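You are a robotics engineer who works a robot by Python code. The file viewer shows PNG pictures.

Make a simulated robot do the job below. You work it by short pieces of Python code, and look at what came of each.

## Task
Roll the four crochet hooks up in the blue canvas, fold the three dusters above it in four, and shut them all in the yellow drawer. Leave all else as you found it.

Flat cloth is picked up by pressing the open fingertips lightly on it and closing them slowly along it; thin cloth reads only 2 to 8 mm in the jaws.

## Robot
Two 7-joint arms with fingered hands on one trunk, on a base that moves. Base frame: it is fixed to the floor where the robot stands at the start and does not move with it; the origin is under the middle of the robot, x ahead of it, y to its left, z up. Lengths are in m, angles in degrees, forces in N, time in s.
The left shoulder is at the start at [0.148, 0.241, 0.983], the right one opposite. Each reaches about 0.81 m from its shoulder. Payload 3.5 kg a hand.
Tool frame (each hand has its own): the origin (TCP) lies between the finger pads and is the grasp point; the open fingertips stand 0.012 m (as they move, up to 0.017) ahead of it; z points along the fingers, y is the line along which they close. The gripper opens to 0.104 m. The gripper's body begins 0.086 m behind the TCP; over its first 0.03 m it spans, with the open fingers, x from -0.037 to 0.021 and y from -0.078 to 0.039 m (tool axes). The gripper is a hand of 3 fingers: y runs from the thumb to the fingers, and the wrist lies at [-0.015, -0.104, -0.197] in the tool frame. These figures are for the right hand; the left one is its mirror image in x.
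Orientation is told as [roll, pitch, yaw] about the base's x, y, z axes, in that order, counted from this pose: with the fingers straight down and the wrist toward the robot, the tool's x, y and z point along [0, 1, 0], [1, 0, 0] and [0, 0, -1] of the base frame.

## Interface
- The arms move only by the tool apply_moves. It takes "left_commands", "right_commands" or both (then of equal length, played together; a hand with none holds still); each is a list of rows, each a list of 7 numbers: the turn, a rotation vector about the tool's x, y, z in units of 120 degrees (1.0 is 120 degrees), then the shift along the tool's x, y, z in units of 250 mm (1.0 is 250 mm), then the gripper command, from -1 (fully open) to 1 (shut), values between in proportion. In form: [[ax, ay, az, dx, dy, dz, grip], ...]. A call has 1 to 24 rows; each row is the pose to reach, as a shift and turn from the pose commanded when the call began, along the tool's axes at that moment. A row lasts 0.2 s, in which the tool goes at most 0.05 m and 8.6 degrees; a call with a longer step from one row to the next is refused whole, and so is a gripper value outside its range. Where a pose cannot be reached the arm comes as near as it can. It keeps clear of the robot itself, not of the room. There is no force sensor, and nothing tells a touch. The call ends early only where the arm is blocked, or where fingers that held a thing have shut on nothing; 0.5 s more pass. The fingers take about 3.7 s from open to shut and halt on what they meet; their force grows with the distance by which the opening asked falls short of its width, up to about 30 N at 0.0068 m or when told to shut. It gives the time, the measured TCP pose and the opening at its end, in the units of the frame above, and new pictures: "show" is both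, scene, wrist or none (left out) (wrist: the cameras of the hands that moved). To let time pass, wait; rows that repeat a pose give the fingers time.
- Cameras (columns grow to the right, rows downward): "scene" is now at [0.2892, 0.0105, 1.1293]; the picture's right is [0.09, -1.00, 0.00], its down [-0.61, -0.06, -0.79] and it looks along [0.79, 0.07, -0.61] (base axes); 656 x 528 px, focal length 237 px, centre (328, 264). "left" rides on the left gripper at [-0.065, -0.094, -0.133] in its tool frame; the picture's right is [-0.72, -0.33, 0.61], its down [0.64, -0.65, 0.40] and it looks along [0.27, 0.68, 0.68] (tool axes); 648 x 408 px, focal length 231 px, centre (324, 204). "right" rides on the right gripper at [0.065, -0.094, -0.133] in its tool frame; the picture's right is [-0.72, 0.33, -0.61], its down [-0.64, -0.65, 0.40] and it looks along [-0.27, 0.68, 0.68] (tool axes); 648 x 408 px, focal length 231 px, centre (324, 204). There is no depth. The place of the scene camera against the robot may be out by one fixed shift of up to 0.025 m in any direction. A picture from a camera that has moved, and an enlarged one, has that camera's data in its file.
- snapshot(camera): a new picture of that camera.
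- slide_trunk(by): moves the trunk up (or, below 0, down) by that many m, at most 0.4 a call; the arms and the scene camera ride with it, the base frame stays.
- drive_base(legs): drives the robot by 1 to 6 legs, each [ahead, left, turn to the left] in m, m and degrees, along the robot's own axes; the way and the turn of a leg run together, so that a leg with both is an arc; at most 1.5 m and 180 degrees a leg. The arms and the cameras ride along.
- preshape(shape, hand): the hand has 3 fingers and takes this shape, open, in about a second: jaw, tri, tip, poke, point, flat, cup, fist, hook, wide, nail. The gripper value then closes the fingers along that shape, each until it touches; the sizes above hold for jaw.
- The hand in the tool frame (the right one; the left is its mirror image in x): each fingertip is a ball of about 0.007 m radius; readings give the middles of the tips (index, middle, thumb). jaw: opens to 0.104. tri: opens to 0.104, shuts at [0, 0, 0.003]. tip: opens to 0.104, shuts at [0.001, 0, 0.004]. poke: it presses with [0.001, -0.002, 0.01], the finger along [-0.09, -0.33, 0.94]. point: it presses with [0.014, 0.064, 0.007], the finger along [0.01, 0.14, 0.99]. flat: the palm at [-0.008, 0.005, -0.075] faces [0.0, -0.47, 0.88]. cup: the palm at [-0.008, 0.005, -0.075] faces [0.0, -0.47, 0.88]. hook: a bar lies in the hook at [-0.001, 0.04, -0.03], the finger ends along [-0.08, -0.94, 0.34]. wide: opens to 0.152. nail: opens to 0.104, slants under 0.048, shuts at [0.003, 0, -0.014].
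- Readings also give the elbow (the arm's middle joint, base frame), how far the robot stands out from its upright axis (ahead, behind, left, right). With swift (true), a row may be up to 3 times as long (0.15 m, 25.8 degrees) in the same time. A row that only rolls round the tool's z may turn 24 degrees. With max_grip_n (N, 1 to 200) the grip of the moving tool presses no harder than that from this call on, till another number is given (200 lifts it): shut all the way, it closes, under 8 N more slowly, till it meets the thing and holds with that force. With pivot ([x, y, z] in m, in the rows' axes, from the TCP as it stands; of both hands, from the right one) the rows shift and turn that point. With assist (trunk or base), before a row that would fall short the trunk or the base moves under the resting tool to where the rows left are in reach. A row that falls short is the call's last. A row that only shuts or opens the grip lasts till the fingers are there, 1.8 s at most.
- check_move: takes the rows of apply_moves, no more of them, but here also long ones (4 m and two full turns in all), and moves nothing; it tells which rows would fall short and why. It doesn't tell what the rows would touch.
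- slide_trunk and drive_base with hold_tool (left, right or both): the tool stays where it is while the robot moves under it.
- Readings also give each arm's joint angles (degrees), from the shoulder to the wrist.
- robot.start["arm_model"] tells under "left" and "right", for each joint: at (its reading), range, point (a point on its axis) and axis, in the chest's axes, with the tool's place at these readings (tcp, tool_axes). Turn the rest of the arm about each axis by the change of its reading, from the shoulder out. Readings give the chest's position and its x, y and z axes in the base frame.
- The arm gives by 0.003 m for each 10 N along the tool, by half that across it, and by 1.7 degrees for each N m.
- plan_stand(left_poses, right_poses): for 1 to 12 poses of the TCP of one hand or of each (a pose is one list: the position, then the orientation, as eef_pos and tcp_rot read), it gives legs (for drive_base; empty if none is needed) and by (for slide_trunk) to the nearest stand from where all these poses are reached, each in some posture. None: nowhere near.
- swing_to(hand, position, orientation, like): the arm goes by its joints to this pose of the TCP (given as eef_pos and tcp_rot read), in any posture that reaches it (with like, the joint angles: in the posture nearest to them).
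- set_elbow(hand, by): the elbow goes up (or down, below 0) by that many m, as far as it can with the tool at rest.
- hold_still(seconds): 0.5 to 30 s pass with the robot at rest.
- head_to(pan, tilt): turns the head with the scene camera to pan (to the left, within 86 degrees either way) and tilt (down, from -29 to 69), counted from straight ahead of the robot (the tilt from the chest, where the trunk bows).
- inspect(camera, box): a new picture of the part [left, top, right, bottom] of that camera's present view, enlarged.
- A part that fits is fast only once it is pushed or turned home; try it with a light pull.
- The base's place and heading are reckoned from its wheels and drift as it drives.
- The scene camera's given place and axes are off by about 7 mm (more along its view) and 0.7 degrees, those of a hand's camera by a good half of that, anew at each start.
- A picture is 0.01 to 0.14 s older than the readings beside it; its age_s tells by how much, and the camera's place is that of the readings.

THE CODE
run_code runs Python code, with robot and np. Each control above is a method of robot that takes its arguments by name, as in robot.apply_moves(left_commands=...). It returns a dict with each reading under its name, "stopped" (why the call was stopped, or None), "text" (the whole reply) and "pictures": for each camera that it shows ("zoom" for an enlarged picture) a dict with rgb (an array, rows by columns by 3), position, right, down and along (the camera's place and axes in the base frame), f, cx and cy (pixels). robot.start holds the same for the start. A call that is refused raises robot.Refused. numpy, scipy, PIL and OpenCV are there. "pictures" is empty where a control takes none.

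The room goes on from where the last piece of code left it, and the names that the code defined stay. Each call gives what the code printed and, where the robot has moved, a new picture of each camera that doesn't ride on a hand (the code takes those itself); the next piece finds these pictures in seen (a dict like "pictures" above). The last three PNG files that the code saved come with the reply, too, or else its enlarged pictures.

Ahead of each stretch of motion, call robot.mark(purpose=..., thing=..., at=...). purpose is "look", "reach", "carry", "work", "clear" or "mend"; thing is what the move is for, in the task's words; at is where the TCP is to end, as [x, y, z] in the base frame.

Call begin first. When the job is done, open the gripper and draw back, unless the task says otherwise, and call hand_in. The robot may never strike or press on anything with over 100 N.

Request:
begin()

```text
The code runs in /workdir/runs/start0.
clock: 0.0
left_eef_pos: [0.4912, 0.2844, 0.952]
left_tcp_rot: [0.0, 0.0, 0.0]
left_width: 0.1037
left_shape: jaw
left_fingertips: [[-0.0056, 0.0584, 0.0035], [0.0108, 0.0592, 0.0037], [0.0002, -0.059, 0.0024]]
left_joint angles: [122.1, 70.7, -63.0, 130.3, 85.1, -97.1, 57.3]
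left_elbow: [0.267, 0.517, 1.019]
right_eef_pos: [0.5272, -0.1923, 0.9395]
right_tcp_rot: [0.0, 0.0, 0.1]
right_width: 0.1037
right_shape: jaw
right_fingertips: [[0.0061, 0.058, 0.0032], [-0.0104, 0.0587, 0.0034], [-0.0001, -0.059, 0.0024]]
right_joint angles: [125.7, 51.8, -72.9, 125.7, -101.6, 97.2, -108.9]
right_elbow: [0.348, -0.46, 1.043]
trunk travel left (down, up): [-0.084, 0.67]
robot x, y, heading: [-0.0023, 0.0049, -0.0]
stands out: [0.6, 0.24, 0.59, 0.53]
chest position: [0.1296, 0.0, 0.9902]
chest axes: [[0.933, 0.0, -0.36], [0.0, 1.0, 0.0], [0.36, 0.0, 0.933]]
head pan, tilt: [5.3, 37.5]
at 0 s; pictures: scene
```

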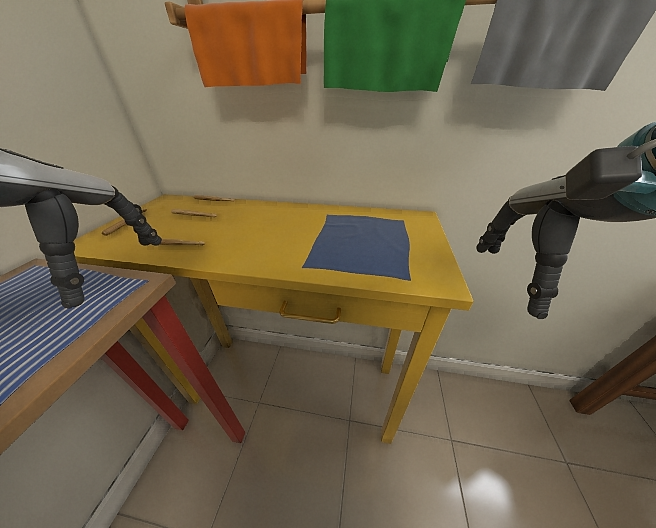

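```python
import json
from PIL import Image
s=robot.start
print({k:v for k,v in s.items() if k not in('pictures','text')})
p=s['pictures']['scene']
print({k:v for k,v in p.items() if k!='rgb'})
def save(r,name,cam=None):
    pics=r['pictures']
    for k,v in pics.items():
        if cam is None or k==cam:
            Image.fromarray(v['rgb']).save(f'{name}_{k}.png')
z1=robot.inspect(camera='scene',box=[70,160,270,320]); save(z1,'z1')
z2=robot.inspect(camera='scene',box=[260,180,480,350]); save(z2,'z2')
z3=robot.inspect(camera='scene',box=[150,0,656,200]); save(z3,'z3')
print({k:v for k,v in z1['pictures']['zoom'].items() if k!='rgb'}, z1['pictures']['zoom']['rgb'].shape)
```

```text
{'stopped': None, 'clock': 0.0, 'left_eef_pos': [0.4912, 0.2844, 0.952], 'left_tcp_rot': [0.0, 0.0, 0.0], 'left_width': 0.1037, 'left_shape': 'jaw', 'left_fingertips': [[-0.0056, 0.0584, 0.0035], [0.0108, 0.0592, 0.0037], [0.0002, -0.059, 0.0024]], 'left_joint angles': [122.1, 70.7, -63.0, 130.3, 85.1, -97.1, 57.3], 'left_elbow': [0.267, 0.517, 1.019], 'right_eef_pos': [0.5272, -0.1923, 0.9395], 'right_tcp_rot': [0.0, 0.0, 0.1], 'right_width': 0.1037, 'right_shape': 'jaw', 'right_fingertips': [[0.0061, 0.058, 0.0032], [-0.0104, 0.0587, 0.0034], [-0.0001, -0.059, 0.0024]], 'right_joint angles': [125.7, 51.8, -72.9, 125.7, -101.6, 97.2, -108.9], 'right_elbow': [0.348, -0.46, 1.043], 'trunk travel left (down, up)': [-0.084, 0.67], 'robot x, y, heading': [-0.0023, 0.0049, -0.0], 'stands out': [0.6, 0.24, 0.59, 0.53], 'chest position': [0.1296, 0.0, 0.9902], 'chest axes': [[0.933, 0.0, -0.36], [0.0, 1.0, 0.0], [0.36, 0.0, 0.933]], 'head pan, tilt': [5.3, 37.5], 'arm_model': {'left': {'at': [122.1, 70.71, -63.04, 130.27, 85.1, -97.07, 57.29], 'range': [[-66.0, 170.0], [-23.0, 147.0], [-147.0, 147.0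], [2.0, 144.0], [-164.0, 164.0], [-115.0, 115.0], [-172.0, 172.0]], 'point': [[0.02, 0.1735, 0.0], [0.02, 0.2405, 0.0], [0.0453, 0.3259, 0.0159], [0.118, 0.5167, 0.0768], [0.1488, 0.4576, 0.1425], [0.1827, 0.2995, 0.2411], [0.2294, 0.2995, 0.212]], 'axis': [[0.0, -1.0, 0.0], [-0.5314, 0.0, 0.8471], [-0.2798, -0.9439, -0.1755], [0.8361, -0.1498, -0.5277], [-0.179, 0.8348, -0.5206], [-0.4451, -0.5407, -0.7139], [-0.8487, 0.0004, 0.5289]], 'slides': [False, False, False, False, False, False, False], 'tcp': [0.3511, 0.2843, 0.0945], 'tool_axes': [[0.0001, 1.0, -0.0005], [0.9331, 0.0001, 0.3595], [0.3595, -0.0005, -0.9331]]}, 'right': {'at': [125.65, 51.77, -72.88, 125.7, -101.61, 97.21, -108.93], 'range': [[-66.0, 170.0], [-23.0, 147.0], [-147.0, 147.0], [2.0, 144.0], [-164.0, 164.0], [-115.0, 115.0], [-172.0, 172.0]], 'point': [[0.02, -0.1735, 0.0], [0.02, -0.2405, 0.0], [0.0655, -0.3116, 0.0326], [0.1842, -0.4605, 0.1282], [0.2089, -0.3852, 0.1782], [0.2208, -0.2076, 0.2424], [0.2675, -0.2075, 0.2133]], 'axis': [[0.0, -1.0, 0.0], [0.5829, 0.0, -0.8126], [0.5028, -0.7856, 0.3607], [-0.7449, -0.1821, 0.6418], [0.0627, 0.9386, 0.3391], [-0.5007, 0.3235, -0.8029], [0.8486, 0.0007, -0.529]], 'slides': [False, False, False, False, False, False, False], 'tcp': [0.3891, -0.1923, 0.0959], 'tool_axes': [[-0.0011, 1.0, -0.0003], [0.9332, 0.0011, 0.3594], [0.3594, 0.0001, -0.9332]]}}}
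{'position': array([0.2892, 0.0105, 1.1293]), 'right': array([ 0.0931, -0.9957,  0.    ]), 'down': array([-0.6064, -0.0567, -0.7931]), 'along': array([ 0.7897,  0.0738, -0.6091]), 'f': 237.4, 'cx': 328.0, 'cy': 264.0, 'age_s': 0.111}
{'position': array([0.2892, 0.0105, 1.1293]), 'right': array([ 0.0931, -0.9957,  0.    ]), 'down': array([-0.6064, -0.0567, -0.7931]), 'along': array([ 0.7897,  0.0738, -0.6091]), 'f': 778.6, 'cx': 846.2, 'cy': 342.7, 'age_s': 0.111} (528, 656, 3)
at 0 s; pictures: z1_zoom.png, z2_zoom.png, z3_zoom.png
```

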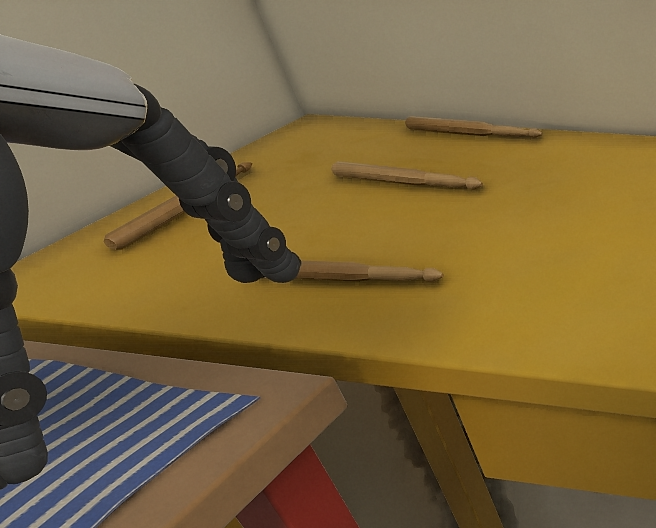

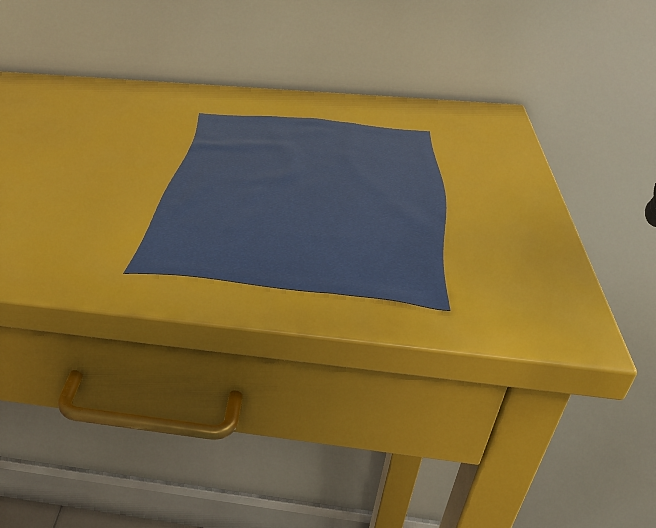

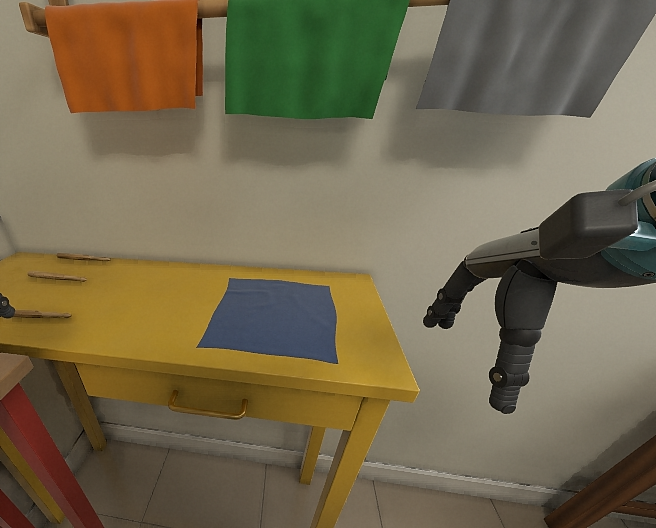

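```python
def ray(p,u,v):
    d=np.array(p['along'])+np.array(p['right'])*(u-p['cx'])/p['f']+np.array(p['down'])*(v-p['cy'])/p['f']
    return np.array(p['position']),d/np.linalg.norm(d)
def onz(p,u,v,z):
    o,d=ray(p,u,v); return o+d*(z-o[2])/d[2]
def onx(p,u,v,x):
    o,d=ray(p,u,v); return o+d*(x-o[0])/d[0]
def proj(p,P):
    d=np.array(P)-p['position']; z=d@p['along']
    return np.array([p['cx']+p['f']*(d@p['right'])/z,p['cy']+p['f']*(d@p['down'])/z])
def tri(*obs):
    A=np.zeros((3,3));b=np.zeros(3);R=[]
    for p,u,v in obs:
        o,d=ray(p,u,v);M=np.eye(3)-np.outer(d,d);A+=M;b+=M@o;R.append((o,M))
    X=np.linalg.solve(A,b)
    return X,[round(float(np.linalg.norm(M@(X-o))),4) for o,M in R]
np.set_printoptions(precision=4,suppress=True)
p0=s['pictures']['scene']
for n,(u,v) in dict(FR=(386,442),BR=(386,373),BL=(226,346),FL=(192,403),red1=(238,442),red2=(181,429),wall1=(240,337),wall2=(570,390),wallL=(130,490)).items():
    print(n,onz(p0,u,v,0))
L0=robot.snapshot(camera='left');R0=robot.snapshot(camera='right')
save(L0,'L0');save(R0,'R0')
print(L0['text'])
```

```text
FR [ 0.6248 -0.1884  0.    ]
BR [ 0.9089 -0.2163  0.    ]
BL [0.9801 0.6269 0.    ]
FL [0.6903 0.6533 0.    ]
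red1 [0.5704 0.394  0.    ]
red2 [0.5915 0.644  0.    ]
wall1 [1.0422 0.5738 0.    ]
wall2 [ 0.9062 -1.0544  0.    ]
wallL [0.4008 0.7144 0.    ]
taken
at 0 s; pictures: L0_left.png, R0_right.png
```

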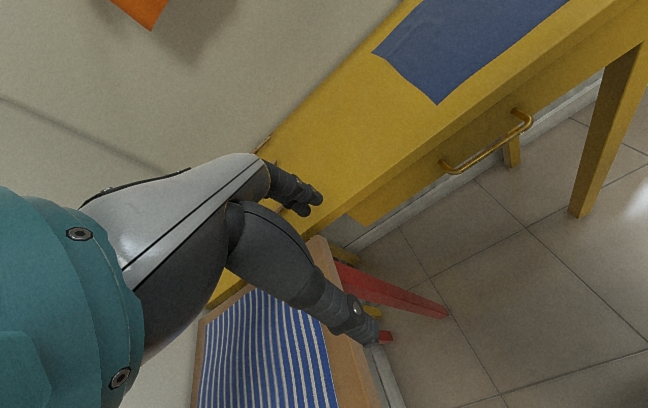

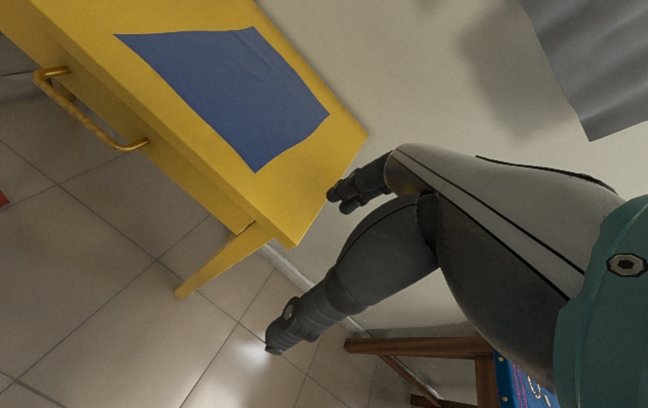

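```python
pL=L0['pictures']['left'];pR=R0['pictures']['right']
def zz(p,box,zw=656):
    pass
z2p=z2['pictures']['zoom'];z1p=z1['pictures']['zoom'];z3p=z3['pictures']['zoom']
print('canvas NL',tri((z2p,124,273),(pL,437,105),(pR,113,34)))
print('canvas FL',tri((z2p,199,113),(pL,372,52),(pR,254,27)))
print('canvas NR',tri((z2p,450,310),(pR,255,173)))
print('canvas FR',tri((z2p,430,131),(pR,329,114)))
print('table NR',tri((z2p,636,372),(pR,296,246)))
print('table FR',tri((z2p,524,104),(pR,368,134)))
print('handle L root',tri((z2p,77,374),(pL,442,162),(pR,67,69)))
print('handle R root',tri((z2p,236,394),(pL,514,111),(pR,147,141)))
print('handle L corner',tri((z2p,67,410),(pL,452,172),(pR,39,76)))
print('handle R corner',tri((z2p,226,432),(pL,529,123),(pR,125,148)))
print('grey BL',tri((p0,472,83),(pR,589,141)))
print('grey BR',tri((p0,605,90),(pR,589,141)))
print('orange BL',tri((p0,204,86),(pL,151,31)))
print('orange BR',tri((p0,300,82),(pL,151,31)))
print('red corner',tri((p0,171,275),(pL,322,236)))
a=robot.inspect(camera='left',box=[340,0,600,200]);save(a,'a')
b=robot.inspect(camera='right',box=[20,0,400,260]);save(b,'b')
```

```text
canvas NL (array([0.6623, 0.1006, 0.8226]), [0.0037, 0.0036, 0.0002])
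canvas FL (array([0.9144, 0.0702, 0.8228]), [0.0044, 0.0058, 0.0028])
canvas NR (array([ 0.6394, -0.1163,  0.8281]), [0.0028, 0.0028])
canvas FR (array([ 0.898 , -0.144 ,  0.8239]), [0.0021, 0.0021])
table NR (array([ 0.5866, -0.2101,  0.8354]), [0.0043, 0.0043])
table FR (array([ 0.9715, -0.2479,  0.8221]), [0.0013, 0.0013])
handle L root (array([0.6372, 0.1371, 0.744 ]), [0.0047, 0.0049, 0.0003])
handle R root (array([0.6297, 0.0196, 0.7406]), [0.0062, 0.0048, 0.0017])
handle L corner (array([0.6097, 0.139 , 0.74  ]), [0.0028, 0.0019, 0.0011])
handle R corner (array([0.601 , 0.0251, 0.7372]), [0.0039, 0.0046, 0.0008])
grey BL (array([0.278 , 0.002 , 1.0923]), [0.0389, 0.0389])
grey BR (array([ 0.8688, -0.4463,  1.1181]), [0.0041, 0.0041])
orange BL (array([0.9053, 0.3373, 1.118 ]), [0.004, 0.004])
orange BR (array([-0.5806, -0.0797,  1.0793]), [0.0886, 0.0886])
red corner (array([0.6051, 0.3437, 0.8337]), [0.0033, 0.0033])
at 0 s; pictures: a_zoom.png, b_zoom.png
```

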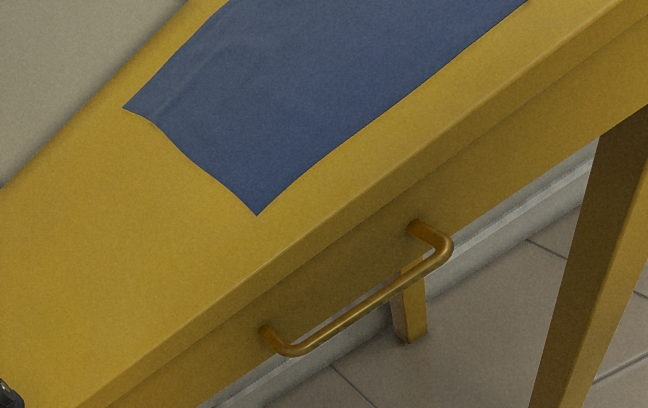

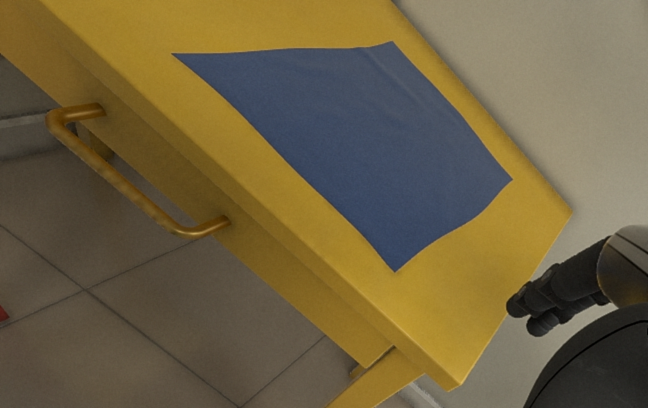

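```python
robot.mark(purpose='look',thing='the three dusters',at=[0.5272,-0.1923,0.9395])
h1=robot.head_to(pan=-3,tilt=12)
print(h1['text'])
p1=h1['pictures']['scene'];print({k:v for k,v in p1.items() if k!='rgb'})
a=robot.inspect(camera='scene',box=[130,50,380,250]);save(a,'a')
b=robot.inspect(camera='scene',box=[340,50,620,250]);save(b,'b')
```

```text
clock: 1.3
left_eef_pos: [0.4912, 0.2844, 0.952]
left_tcp_rot: [0.0, 0.0, 0.0]
left_width: 0.1037
left_shape: jaw
left_fingertips: [[-0.0056, 0.0584, 0.0035], [0.0108, 0.0592, 0.0037], [0.0002, -0.059, 0.0024]]
left_joint angles: [122.1, 70.7, -63.0, 130.3, 85.1, -97.1, 57.3]
left_elbow: [0.267, 0.517, 1.019]
right_eef_pos: [0.5272, -0.1923, 0.9395]
right_tcp_rot: [0.0, 0.0, 0.1]
right_width: 0.1037
right_shape: jaw
right_fingertips: [[0.0061, 0.058, 0.0032], [-0.0104, 0.0587, 0.0034], [-0.0001, -0.059, 0.0024]]
right_joint angles: [125.7, 51.8, -72.9, 125.7, -101.6, 97.2, -108.9]
right_elbow: [0.348, -0.46, 1.043]
trunk travel left (down, up): [-0.084, 0.67]
robot x, y, heading: [-0.0023, 0.0049, -0.0]
stands out: [0.6, 0.24, 0.59, 0.53]
chest position: [0.1296, 0.0, 0.9902]
chest axes: [[0.933, 0.0, -0.36], [0.0, 1.0, 0.0], [0.36, 0.0, 0.933]]
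head pan, tilt: [-3.0, 12.0]
{'position': array([ 0.3023, -0.0067,  1.1833]), 'right': array([-0.0529, -0.9986,  0.    ]), 'down': array([-0.2075,  0.011 , -0.9782]), 'along': array([ 0.9768, -0.0518, -0.2077]), 'f': 237.4, 'cx': 328.0, 'cy': 264.0, 'age_s': 0.139}
at 1 s; pictures: scene, a_zoom.png, b_zoom.png
```

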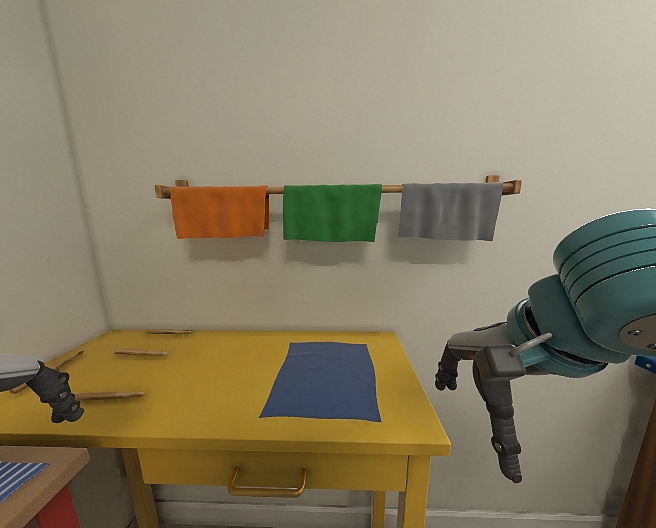

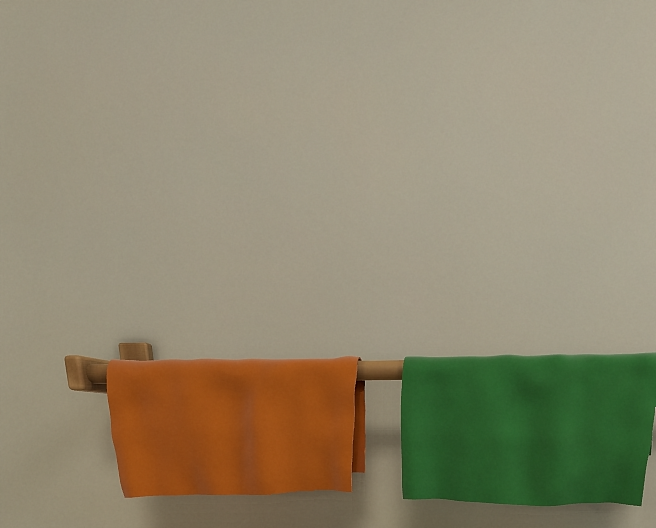

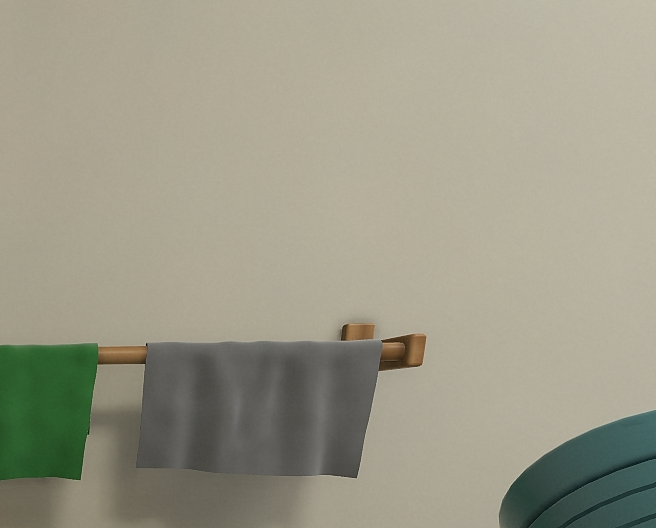

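```python
A1=robot.inspect(camera='scene',box=[140,160,290,280]);save(A1,'a')
A2=robot.inspect(camera='scene',box=[260,160,410,280]);save(A2,'b')
A3=robot.inspect(camera='scene',box=[385,160,535,280]);save(A3,'c')
```

```text
at 1 s; pictures: a_zoom.png, b_zoom.png, c_zoom.png
```

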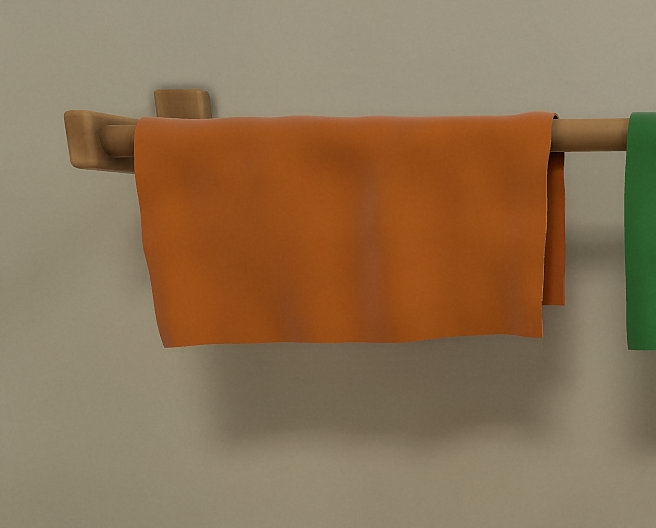

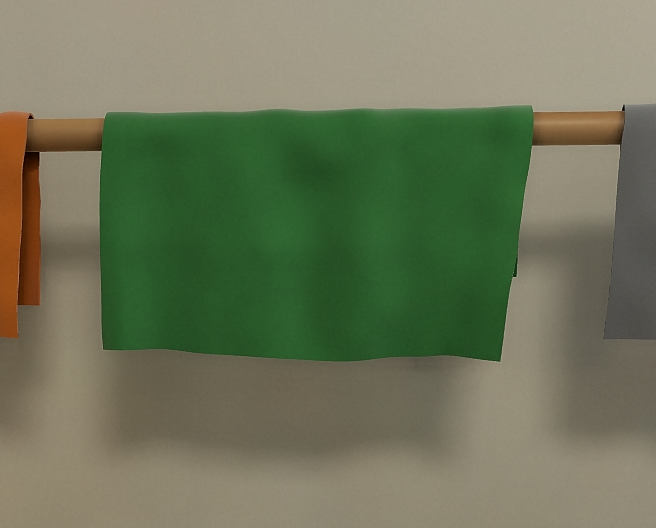

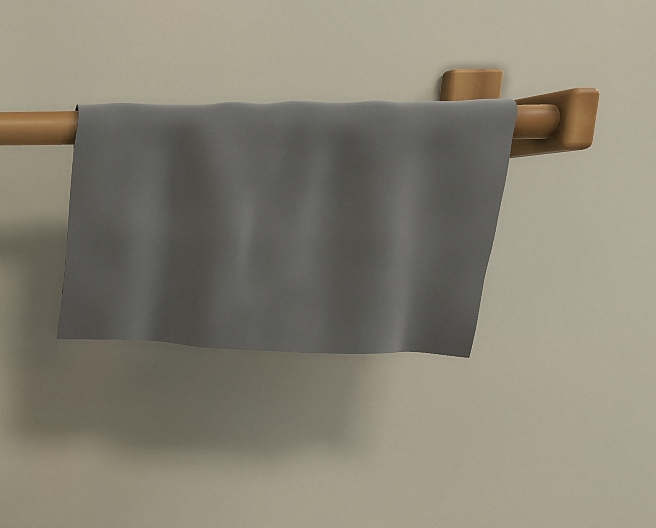

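```python
A4=robot.inspect(camera='scene',box=[0,290,210,460]);save(A4,'a')
A5=robot.inspect(camera='scene',box=[240,300,470,480]);save(A5,'b')
A6=robot.inspect(camera='scene',box=[110,420,450,528]);save(A6,'c')
```

```text
at 1 s; pictures: a_zoom.png, b_zoom.png, c_zoom.png
```

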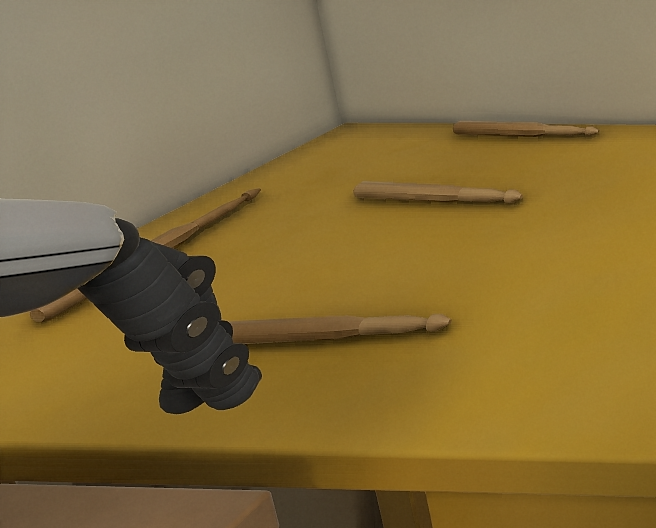

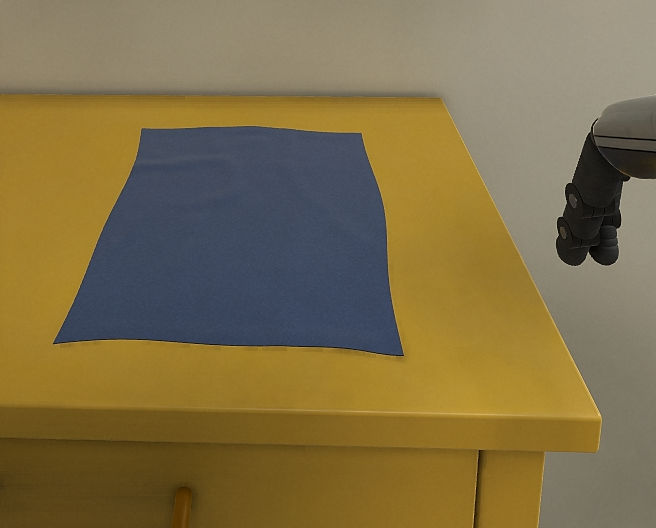

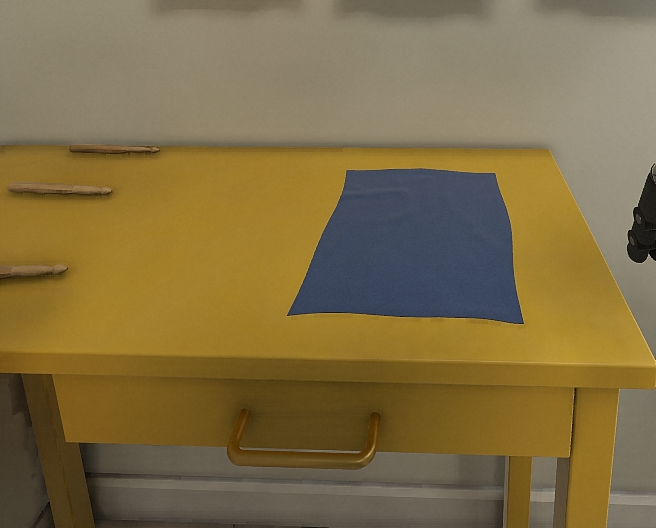

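```python
from scipy.spatial.transform import Rotation as Rot
from PIL import ImageDraw
R0m=np.array([[0,1,0],[1,0,0],[0,0,-1]],float).T
def rpy2R(rpy): return Rot.from_euler('xyz',rpy,degrees=True).as_matrix()@R0m
def R2rpy(R): return Rot.from_matrix(R@R0m.T).as_euler('xyz',degrees=True)
def tips(r,h):
    R=rpy2R(r[h+'_tcp_rot']);return np.array(r[h+'_eef_pos'])+np.array(r[h+'_fingertips'])@R.T
def overlay(p,pts,name,rad=0.007):
    im=Image.fromarray(p['rgb']).copy();d=ImageDraw.Draw(im)
    for P in pts:
        u,v=proj(p,P);z=(np.array(P)-p['position'])@p['along'];r=p['f']*rad/z
        d.ellipse([u-r,v-r,u+r,v+r],outline=(255,0,0))
    im.save(name)
B1=robot.inspect(camera='scene',box=[420,340,560,500]);overlay(B1['pictures']['zoom'],tips(h1,'right'),'a.png')
B2=robot.inspect(camera='left',box=[260,160,420,360]);overlay(B2['pictures']['zoom'],tips(h1,'left'),'b.png')
B3=robot.inspect(camera='right',box=[240,160,400,370]);overlay(B3['pictures']['zoom'],tips(h1,'right'),'c.png')
for B,h in((B1,'right'),(B2,'left'),(B3,'right')):
    print([proj(B['pictures']['zoom'],P) for P in tips(h1,h)],B['pictures']['zoom']['f'])
print([proj(z1p,P) for P in tips(s,'left')])
print([proj(z3p,P) for P in tips(s,'right')])
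```

```text
[array([175.1536, 169.9228]), array([211.3778, 167.6071]), array([414.9071, 467.7408])] 783.4
[array([270.5992,  74.7311]), array([245.3462,  96.8073]), array([376.6181, 346.6312])] 471.2
[array([349.8662,  70.7021]), array([374.2125,  92.0832]), array([248.7941, 331.9342])] 448.8
[array([282.5981, 273.7259]), array([248.3808, 271.229 ]), array([ 13.0519, 471.9155])]
[array([434.888 , 328.3422]), array([450.3029, 328.9175]), array([507.435 , 412.3433])]
at 1 s; pictures: a.png, b.png, c.png
```

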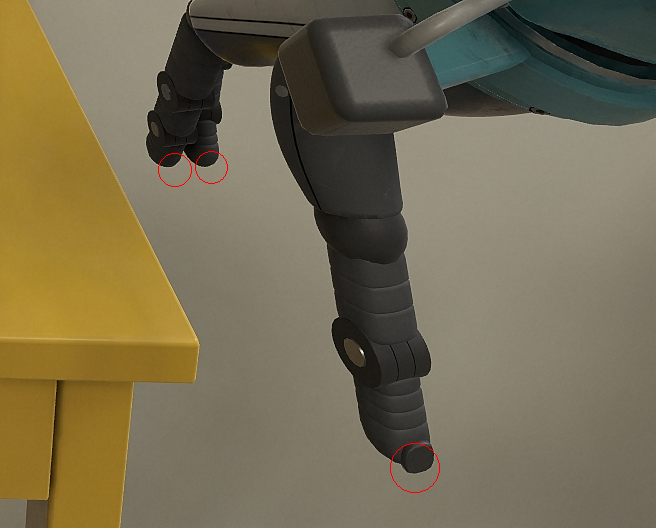

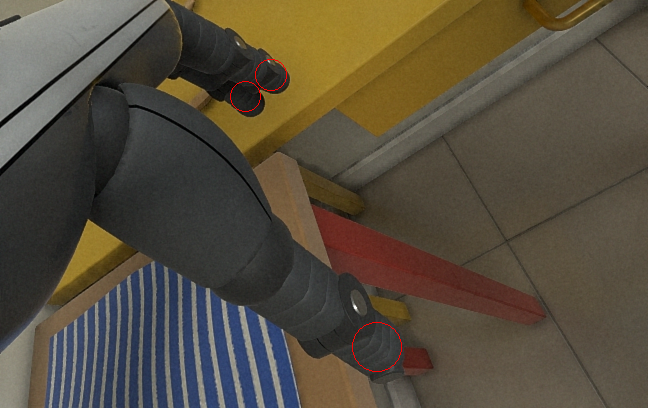

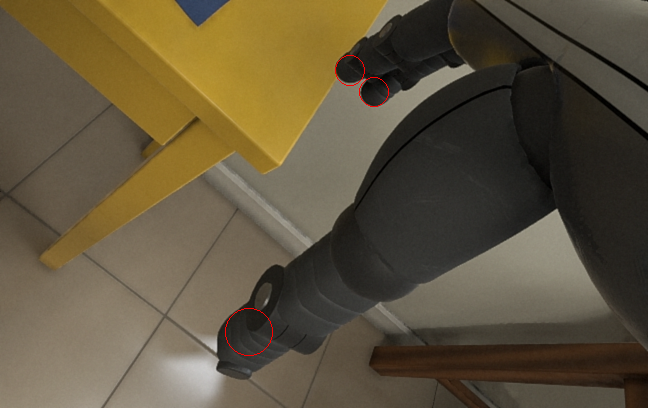

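```python
robot.mark(purpose='look',thing='the way to the yellow table',at=[0.5272,-0.1923,0.9395])
h2=robot.head_to(pan=18,tilt=58)
p2=h2['pictures']['scene'];print({k:v for k,v in p2.items() if k!='rgb'})
```

```text
{'position': array([0.2592, 0.0267, 1.0934]), 'right': array([ 0.3085, -0.9512,  0.    ]), 'down': array([-0.8059, -0.2613, -0.5312]), 'along': array([ 0.5053,  0.1639, -0.8472]), 'f': 237.4, 'cx': 328.0, 'cy': 264.0, 'age_s': 0.14}
at 3 s; pictures: scene
```

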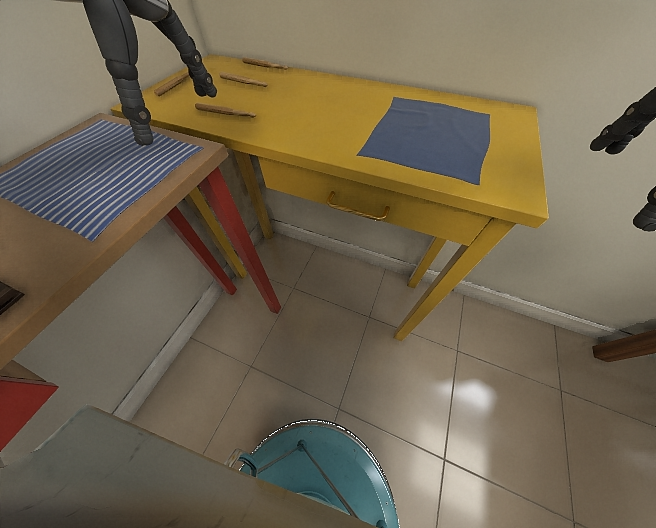

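```python
C1=robot.inspect(camera='scene',box=[100,30,300,190]);save(C1,'a')
C2=robot.inspect(camera='scene',box=[320,70,560,260]);save(C2,'b')
C3=robot.inspect(camera='scene',box=[540,70,656,250]);save(C3,'c')
print([proj(C3['pictures']['zoom'],P) for P in tips(h2,'right')])
print([proj(C1['pictures']['zoom'],P) for P in tips(h2,'left')])
```

```text
[array([496.2369, 241.6345]), array([545.407 , 249.1407]), array([634.4231, 472.1854])]
[array([371.7437, 210.6794]), array([337.5875, 204.52  ]), array([153.864 , 365.4091])]
at 3 s; pictures: a_zoom.png, b_zoom.png, c_zoom.png
```

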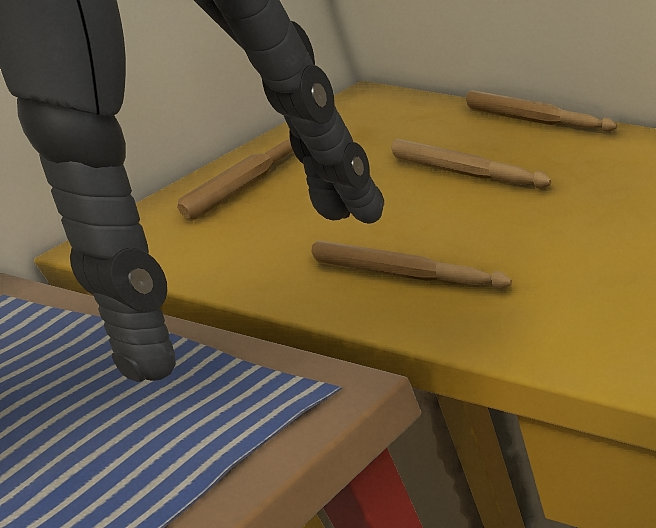

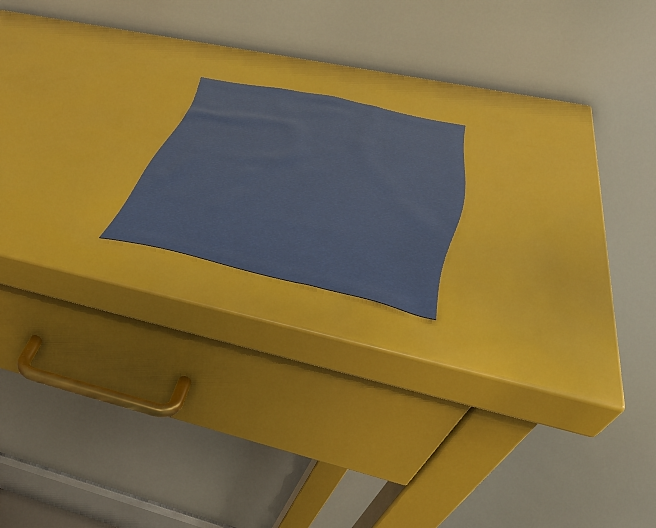

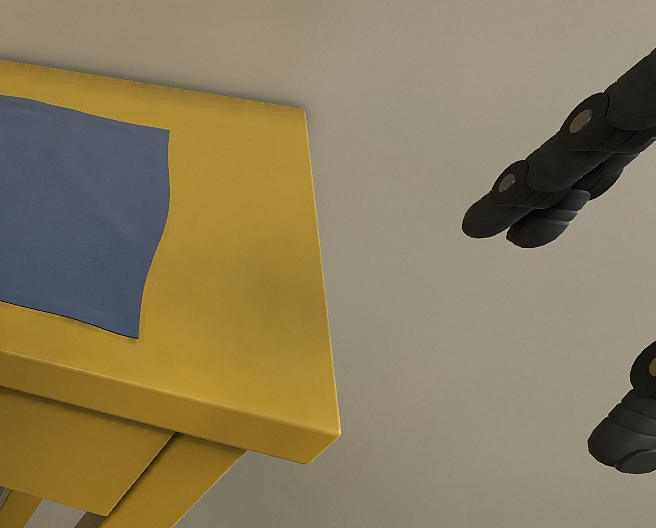

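```python
from scipy.optimize import least_squares
Z=lambda r:r['pictures']['zoom']
CAL={'scene':np.zeros(9),'left':np.zeros(9),'right':np.zeros(9)}
def corr(p,kind,c=None):
    c=CAL[kind] if c is None else c
    Rc=np.array([p['right'],p['down'],p['along']]).T
    Rn=Rc@Rot.from_rotvec(c[3:6]).as_matrix()
    q=dict(p);q['position']=np.array(p['position'])+Rc@c[:3]+c[6:9]
    q['right'],q['down'],q['along']=Rn.T
    return q
La,Rb=None,None
pa=Z(robot.inspect(camera='left',box=[340,0,600,200]));pb=Z(robot.inspect(camera='right',box=[20,0,400,260]))
OBS=[]
def ob(n,p,k,u,v,sig=1.0): OBS.append((n,p,k,u,v,sig))
for n,l in {
 'cNL':[(z2p,'scene',124,273),(Z(A5),'scene',53,344),(Z(C2),'scene',99,238),(pa,'left',257,215),(pb,'right',171,54)],
 'cFL':[(z2p,'scene',199,113),(Z(A5),'scene',142,128),(Z(C2),'scene',201,77),(pa,'left',122,107),(pb,'right',392,41)],
 'cNR':[(z2p,'scene',450,310),(Z(A5),'scene',403,355),(Z(C2),'scene',436,319),(pb,'right',395,272)],
 'cFR':[(z2p,'scene',430,131),(Z(A5),'scene',361,133),(Z(C2),'scene',465,125),(pb,'right',513,179)],
 'tNR':[(z2p,'scene',636,372),(Z(A5),'scene',601,417),(Z(C2),'scene',624,407),(pb,'right',461,387)],
 'tFR':[(z2p,'scene',524,104),(Z(A5),'scene',441,98),(Z(C2),'scene',591,106),(pb,'right',573,211)],
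 'hL':[(z2p,'scene',77,375),(Z(A6),'scene',245,413),(Z(C2),'scene',36,340),(pa,'left',265,331),(pb,'right',100,110)],
 'hR':[(z2p,'scene',236,396),(Z(A6),'scene',375,416),(Z(C2),'scene',185,381),(pa,'left',413,227),(pb,'right',224,221)],
 'dBR':[(z2p,'scene',478,465),(Z(A6),'scene',570,458),(Z(C2),'scene',407,485),(pb,'right',368,371)],
 'gBR':[(z3p,'scene',590,117),(Z(A3),'scene',469,358),(pR,'right',589,141)],
 'oBL':[(z3p,'scene',70,112),(Z(A1),'scene',165,348),(pL,'left',151,31)],
 'footFR':[(p0,'scene',386,442),(p2,'scene',398,339),(pL,'left',576,217),(pR,'right',179,297)],
 'footRed':[(p0,'scene',238,442),(p2,'scene',276,312),(pL,'left',447,315)],
 }.items():
    for o in l: ob(n,*o,sig=1.5)
KNOWN={}
tr=tips(h1,'right');tl=tips(h1,'left')
KNOWN.update(ri=tr[0],rm=tr[1],li=tl[0],lm=tl[1])
ob('ri',Z(B1),'scene',165,150,3);ob('rm',Z(B1),'scene',201,150,3)
ob('ri',Z(C3),'scene',482,218,4);ob('rm',Z(C3),'scene',531,226,4)
ob('li',Z(C1),'scene',365,203,4);ob('lm',Z(C1),'scene',331,200,4)
ob('li',z1p,'scene',280,263,4);ob('lm',z1p,'scene',244,262,4)
ob('li',Z(B2),'left',273,78,3);ob('lm',Z(B2),'left',249,100,3)
ob('ri',Z(B3),'right',350,69,3);ob('rm',Z(B3),'right',375,91,3)
PLANE=['cNL','cFL','cNR','cFR','tNR','tFR']
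def BA(OBS,KNOWN,PLANE,floor=('footFR','footRed'),zt=None,verbose=True):
    names=sorted({o[0] for o in OBS if o[0] not in KNOWN})
    X0=[tri(*[(corr(o[1],o[2]),o[3],o[4]) for o in OBS if o[0]==n])[0] for n in names]
    x0=np.r_[CAL['scene'],CAL['left'][:6],CAL['right'][:6],0.82,np.ravel(X0)]
    def un(x): return {'scene':x[:9],'left':np.r_[x[9:15],0,0,0],'right':np.r_[x[15:21],0,0,0]},x[21],dict(zip(names,x[22:].reshape(-1,3)))
    def f(x):
        c,z,P=un(x);P={**P,**KNOWN};r=[]
        for n,p,k,u,v,sg in OBS: r+=list((proj(corr(p,k,c[k]),P[n])-[u,v])/sg)
        r+=list(c['scene']/np.r_[.004,.004,.007,.008,.008,.008,.01,.01,.01])
        for k in('left','right'): r+=list(c[k][:6]/np.r_[.002,.002,.004,.005,.005,.005])
        for n in PLANE: r.append((P[n][2]-z-(0.002 if n[0]=='c' else -0.001))/0.001)
        for n in floor: r.append(P[n][2]/0.01)
        if zt is not None: r.append((z-zt)/0.0007)
        return np.array(r)
    S=least_squares(f,x0,loss='soft_l1',f_scale=2)
    c,z,P=un(S.x)
    if verbose:
        print('z',z);print(c)
        for n in names: print(n,P[n])
        rr=f(S.x)[:2*len(OBS)].reshape(-1,2)
        print([(OBS[i][0],OBS[i][2],rr[i].round(1)) for i in range(len(OBS)) if np.abs(rr[i]).max()>1.5])
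    return c,z,P
c,ZT,PT=BA(OBS,KNOWN,PLANE);CAL.update(c)
```

```text
z 0.8215541054319494
{'scene': array([-0.0001, -0.0002, -0.004 ,  0.0058, -0.0041,  0.0075, -0.0038,
       -0.0057, -0.0068]), 'left': array([-0.0016, -0.0015, -0.0058,  0.0025,  0.0029, -0.0078,  0.    ,
        0.    ,  0.    ]), 'right': array([ 0.0003,  0.0006,  0.0043,  0.0009, -0.0029,  0.0028,  0.    ,
        0.    ,  0.    ])}
cFL [0.9151 0.0686 0.8237]
cFR [ 0.8931 -0.1472  0.8235]
cNL [0.661  0.0969 0.823 ]
cNR [ 0.6391 -0.1196  0.8237]
dBR [ 0.6164 -0.1612  0.6987]
footFR [ 0.627  -0.184  -0.0098]
footRed [0.57   0.3913 0.0032]
gBR [ 0.8443 -0.4347  1.1119]
hL [0.638  0.1343 0.7425]
hR [0.6274 0.0162 0.7431]
oBL [0.9162 0.3394 1.1208]
tFR [ 0.964  -0.2503  0.8206]
tNR [ 0.5954 -0.2191  0.8208]
[('tNR', 'right', array([ 0.4, -1.5])), ('footFR', 'left', array([ 1.7, -0.5]))]
at 3 s; pictures: 027_zoom.png, 028_zoom.png
```

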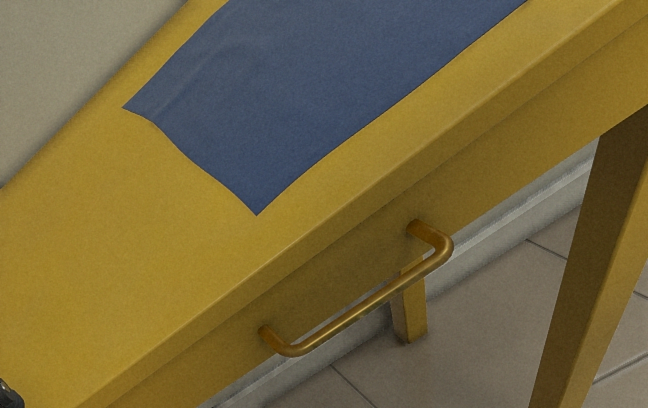

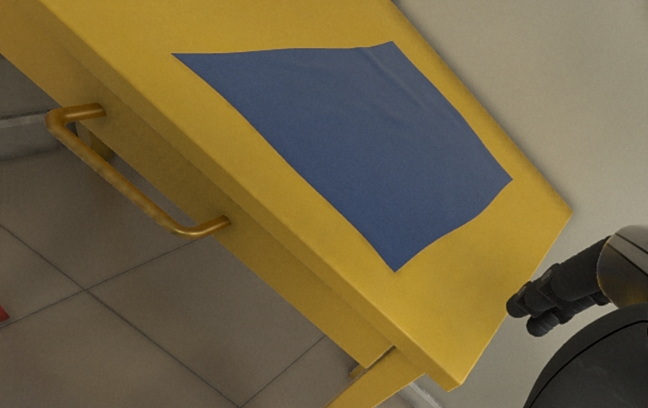

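```python
S=lambda p:corr(p,'scene')
zc=ZT+0.007
tFL=onz(S(Z(C1)),356,84,ZT);tNL=onz(S(Z(C1)),34,260,ZT)
print('tFL',tFL,onz(S(Z(A4)),343,124,ZT),onz(S(z1p),304,115,ZT),'tNL',tNL)
ev=(tFL-PT['tFR']);print(np.degrees(np.arctan2(ev[1],ev[0]))-90,np.linalg.norm(ev))
ev=(tNL-PT['tNR']);print(np.degrees(np.arctan2(ev[1],ev[0]))-90,np.linalg.norm(ev))
eu=PT['tFR']-PT['tNR'];print(np.degrees(np.arctan2(eu[1],eu[0])),np.linalg.norm(eu))
H={'near':[(Z(C1),(317,252),(512,283)),(Z(A4),None,(451,321)),(z1p,None,(443,275))],
'mid':[(Z(C1),(396,149),(551,183)),(Z(A4),(356,190),(522,198)),(z1p,(334,170),(483,184))],
'far':[(Z(C1),(471,100),(618,126)),(Z(A4),(455,128),(599,130)),(z1p,(407,123),(543,133))],
'left':[(Z(C1),(185,208),None),(Z(A4),(37,316),(261,189)),(z1p,(110,243),(253,163))]}
for n,l in H.items():
    for p,a,b in l:
        print(n,None if a is None else onz(S(p),*a,zc),None if b is None else onz(S(p),*b,zc))
print('red',onz(S(p2),226,146,0.82),onz(S(p2),0,345,0.82),onz(S(p2),103,113,0.82))
print('walls',onz(S(p2),130,420,0),onz(S(p2),222,292,0),onz(S(p2),275,233,0),onz(S(p2),590,335,0))
```

```text
tFL [1.0287 0.6554 0.8216] [1.0336 0.6538 0.8216] [1.0338 0.6573 0.8216] tNL [0.6707 0.6872 0.8216]
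-4.085963521362345 0.9080391207319418
-4.748656226524943 0.9093925663614006
-4.84185303179927 0.36991478073412265
near [0.7264 0.4878 0.8286] [0.7276 0.3382 0.8286]
near None [0.7287 0.3378 0.8286]
near None [0.728  0.3389 0.8286]
mid [0.8935 0.5271 0.8286] [0.8724 0.3787 0.8286]
mid [0.8924 0.5273 0.8286] [0.8709 0.3771 0.8286]
mid [0.8907 0.5274 0.8286] [0.8731 0.3788 0.8286]
far [1.004  0.519  0.8286] [0.9877 0.3718 0.8286]
far [1.0026 0.5198 0.8286] [0.9887 0.3725 0.8286]
far [1.003  0.5218 0.8286] [0.9875 0.3722 0.8286]
left [0.7559 0.6221 0.8286] None
left [0.7499 0.6158 0.8286] [0.8993 0.611  0.8286]
left [0.7521 0.6201 0.8286] [0.8995 0.612  0.8286]
red [0.6194 0.3518 0.82  ] [0.2038 0.3923 0.82  ] [0.6523 0.6921 0.82  ]
walls [0.0021 0.7509 0.    ] [0.5884 0.7016 0.    ] [1.0238 0.6063 0.    ] [ 0.9036 -1.0102  0.    ]
at 3 s; pictures: none, as the robot has not moved
```

```python
AM=s['arm_model']
def fk(h,q):
    m=AM[h];R=np.eye(3);t=np.zeros(3);pts=[];ax=[]
    for i in range(7):
        a=np.array(m['axis'][i]);a/=np.linalg.norm(a);p=np.array(m['point'][i])
        pts.append(R@p+t);ax.append(R@a)
        Ri=Rot.from_rotvec(a*np.radians(q[i]-m['at'][i])).as_matrix()
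        t=R@(p-Ri@p)+t;R=R@Ri
    U,_,Vt=np.linalg.svd(np.array(m['tool_axes']).T)
    return R@np.array(m['tcp'])+t,R@(U@Vt),np.array(pts),np.array(ax)
def ik(h,P,R,q0,it=60):
    q=np.array(q0,float);rg=np.array(AM[h]['range'])
    for _ in range(it):
        p,Rr,pts,ax=fk(h,q)
        e=np.r_[P-p,0.3*Rot.from_matrix(R@Rr.T).as_rotvec()]
        if np.linalg.norm(e)<2e-4:break
        J=np.vstack([np.cross(ax,p-pts).T,0.3*ax.T])
        dq=np.degrees(J.T@np.linalg.solve(J@J.T+1e-4*np.eye(6),e));dq*=min(1,12/np.abs(dq).max())
        q=np.clip(q+dq,rg[:,0]+1,rg[:,1]-1)
    return q,np.linalg.norm(e)
for h in('left','right'):
    P=np.array(AM[h]['point']);print(np.linalg.norm(P[3]-P[1]),np.linalg.norm(P[5]-P[3]))
TF={'o':PT['tNR'][:2].copy(),'psi':-4.6}
def Rz(a):return Rot.from_euler('z',a,degrees=True).as_matrix()
def toB(P):return Rz(TF['psi'])@np.array(P,float)+np.r_[TF['o'],0]
def toT(P):return Rz(TF['psi']).T@(np.array(P,float)-np.r_[TF['o'],0])
def ori(yaw=0,tilt=0,lean=0):
    return Rz(yaw)@Rot.from_euler('x',lean,degrees=True).as_matrix()@Rot.from_euler('y',tilt,degrees=True).as_matrix()@R0m
def pose6(P,R):return list(np.round(toB(P),4))+list(np.round(R2rpy(Rz(TF['psi'])@R),1))
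for n in PT:print(n,toT(PT[n]))
print(toT([0,0,0]))
lp=[pose6([.345,.71,.83],ori()),pose6([.14,.85,.83],ori(90)),pose6([.08,.66,.83],ori()),pose6([.22,.21,.83],ori()),pose6([.05,.25,.84],ori(0,-40))]
rp=[pose6([.28,.11,.83],ori()),pose6([.05,.2,.84],ori(0,-40))]
print(robot.plan_stand(left_poses=lp,right_poses=rp))
lp=[pose6([.28,.56,1.27],ori(0,-30)),pose6([.1,.56,.83],ori())]
rp=[pose6([.28,.37,1.27],ori(0,-30)),pose6([.1,.37,.83],ori())]
print(robot.plan_stand(left_poses=lp,right_poses=rp))
```

```text
0.30296646679129363 0.27992216775382406
0.30297999933989045 0.27989213993965606
cFL [0.2956 0.3124 0.8237]
cFR [0.291  0.0955 0.8235]
cNL [0.04   0.3202 0.823 ]
cNR [0.0356 0.1026 0.8237]
dBR [0.0163 0.0594 0.6987]
footFR [ 0.0287  0.0375 -0.0098]
footRed [-0.0742  0.6064  0.0032]
gBR [ 0.2654 -0.195   1.1119]
hL [0.0141 0.3557 0.7425]
hR [0.013  0.237  0.7431]
oBL [0.275  0.5824 1.1208]
tFR [ 0.3699 -0.0016  0.8206]
tNR [0.     0.     0.8208]
[-0.611   0.1706  0.    ]
{'stopped': None, 'text': 'legs: [[0.375, 0.15, 0.0], [0.0, 0.0, -15.0]]\nby: 0.3', 'legs': [[0.375, 0.15, 0.0], [0.0, 0.0, -15.0]], 'by': 0.3, 'pictures': {}}
{'stopped': None, 'text': 'legs: [[0.3, 0.225, 0.0]]\nby: 0.1', 'legs': [[0.3, 0.225, 0.0]], 'by': 0.1, 'pictures': {}}
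at 3 s; pictures: scene
```

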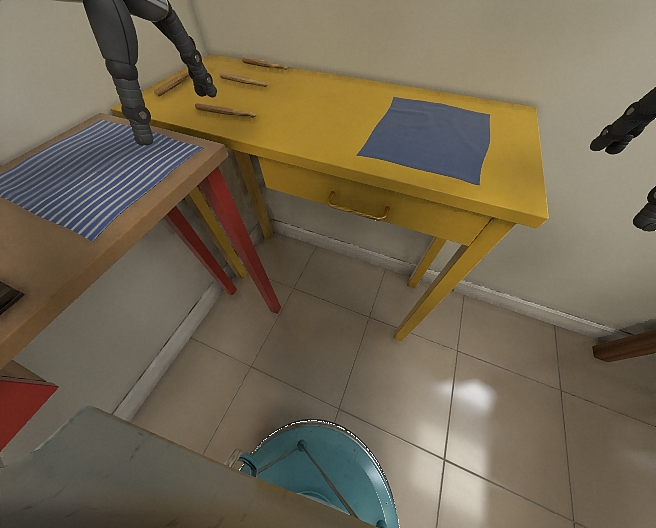

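```python
robot.mark(purpose='reach',thing='crochet hooks',at=[0.49,0.28,1.12])
r=robot.slide_trunk(by=0.18);print(r['text'])
```

```text
clock: 5.7
left_eef_pos: [0.4914, 0.2841, 1.1307]
left_tcp_rot: [-0.1, 0.2, 0.0]
left_width: 0.1037
left_shape: jaw
left_fingertips: [[-0.0056, 0.0584, 0.0035], [0.0108, 0.0592, 0.0037], [0.0002, -0.059, 0.0024]]
left_joint angles: [89.0, 56.2, -42.8, 116.4, 70.4, -105.1, 47.3]
left_elbow: [0.262, 0.48, 1.155]
right_eef_pos: [0.5276, -0.1923, 1.1184]
right_tcp_rot: [-0.1, 0.2, 0.0]
right_width: 0.1037
right_shape: jaw
right_fingertips: [[0.0061, 0.058, 0.0032], [-0.0104, 0.0587, 0.0034], [-0.0001, -0.059, 0.0024]]
right_joint angles: [104.6, 44.7, -67.4, 110.3, -110.6, 96.9, -120.1]
right_elbow: [0.307, -0.434, 1.2]
trunk travel left (down, up): [-0.264, 0.49]
robot x, y, heading: [-0.0022, 0.0049, -0.0]
stands out: [0.6, 0.24, 0.56, 0.5]
chest position: [0.0574, 0.0, 1.17]
chest axes: [[0.9874, 0.0, -0.1584], [0.0, 1.0, 0.0], [0.1584, 0.0, 0.9874]]
head pan, tilt: [18.0, 57.9]
at 6 s; pictures: scene
```

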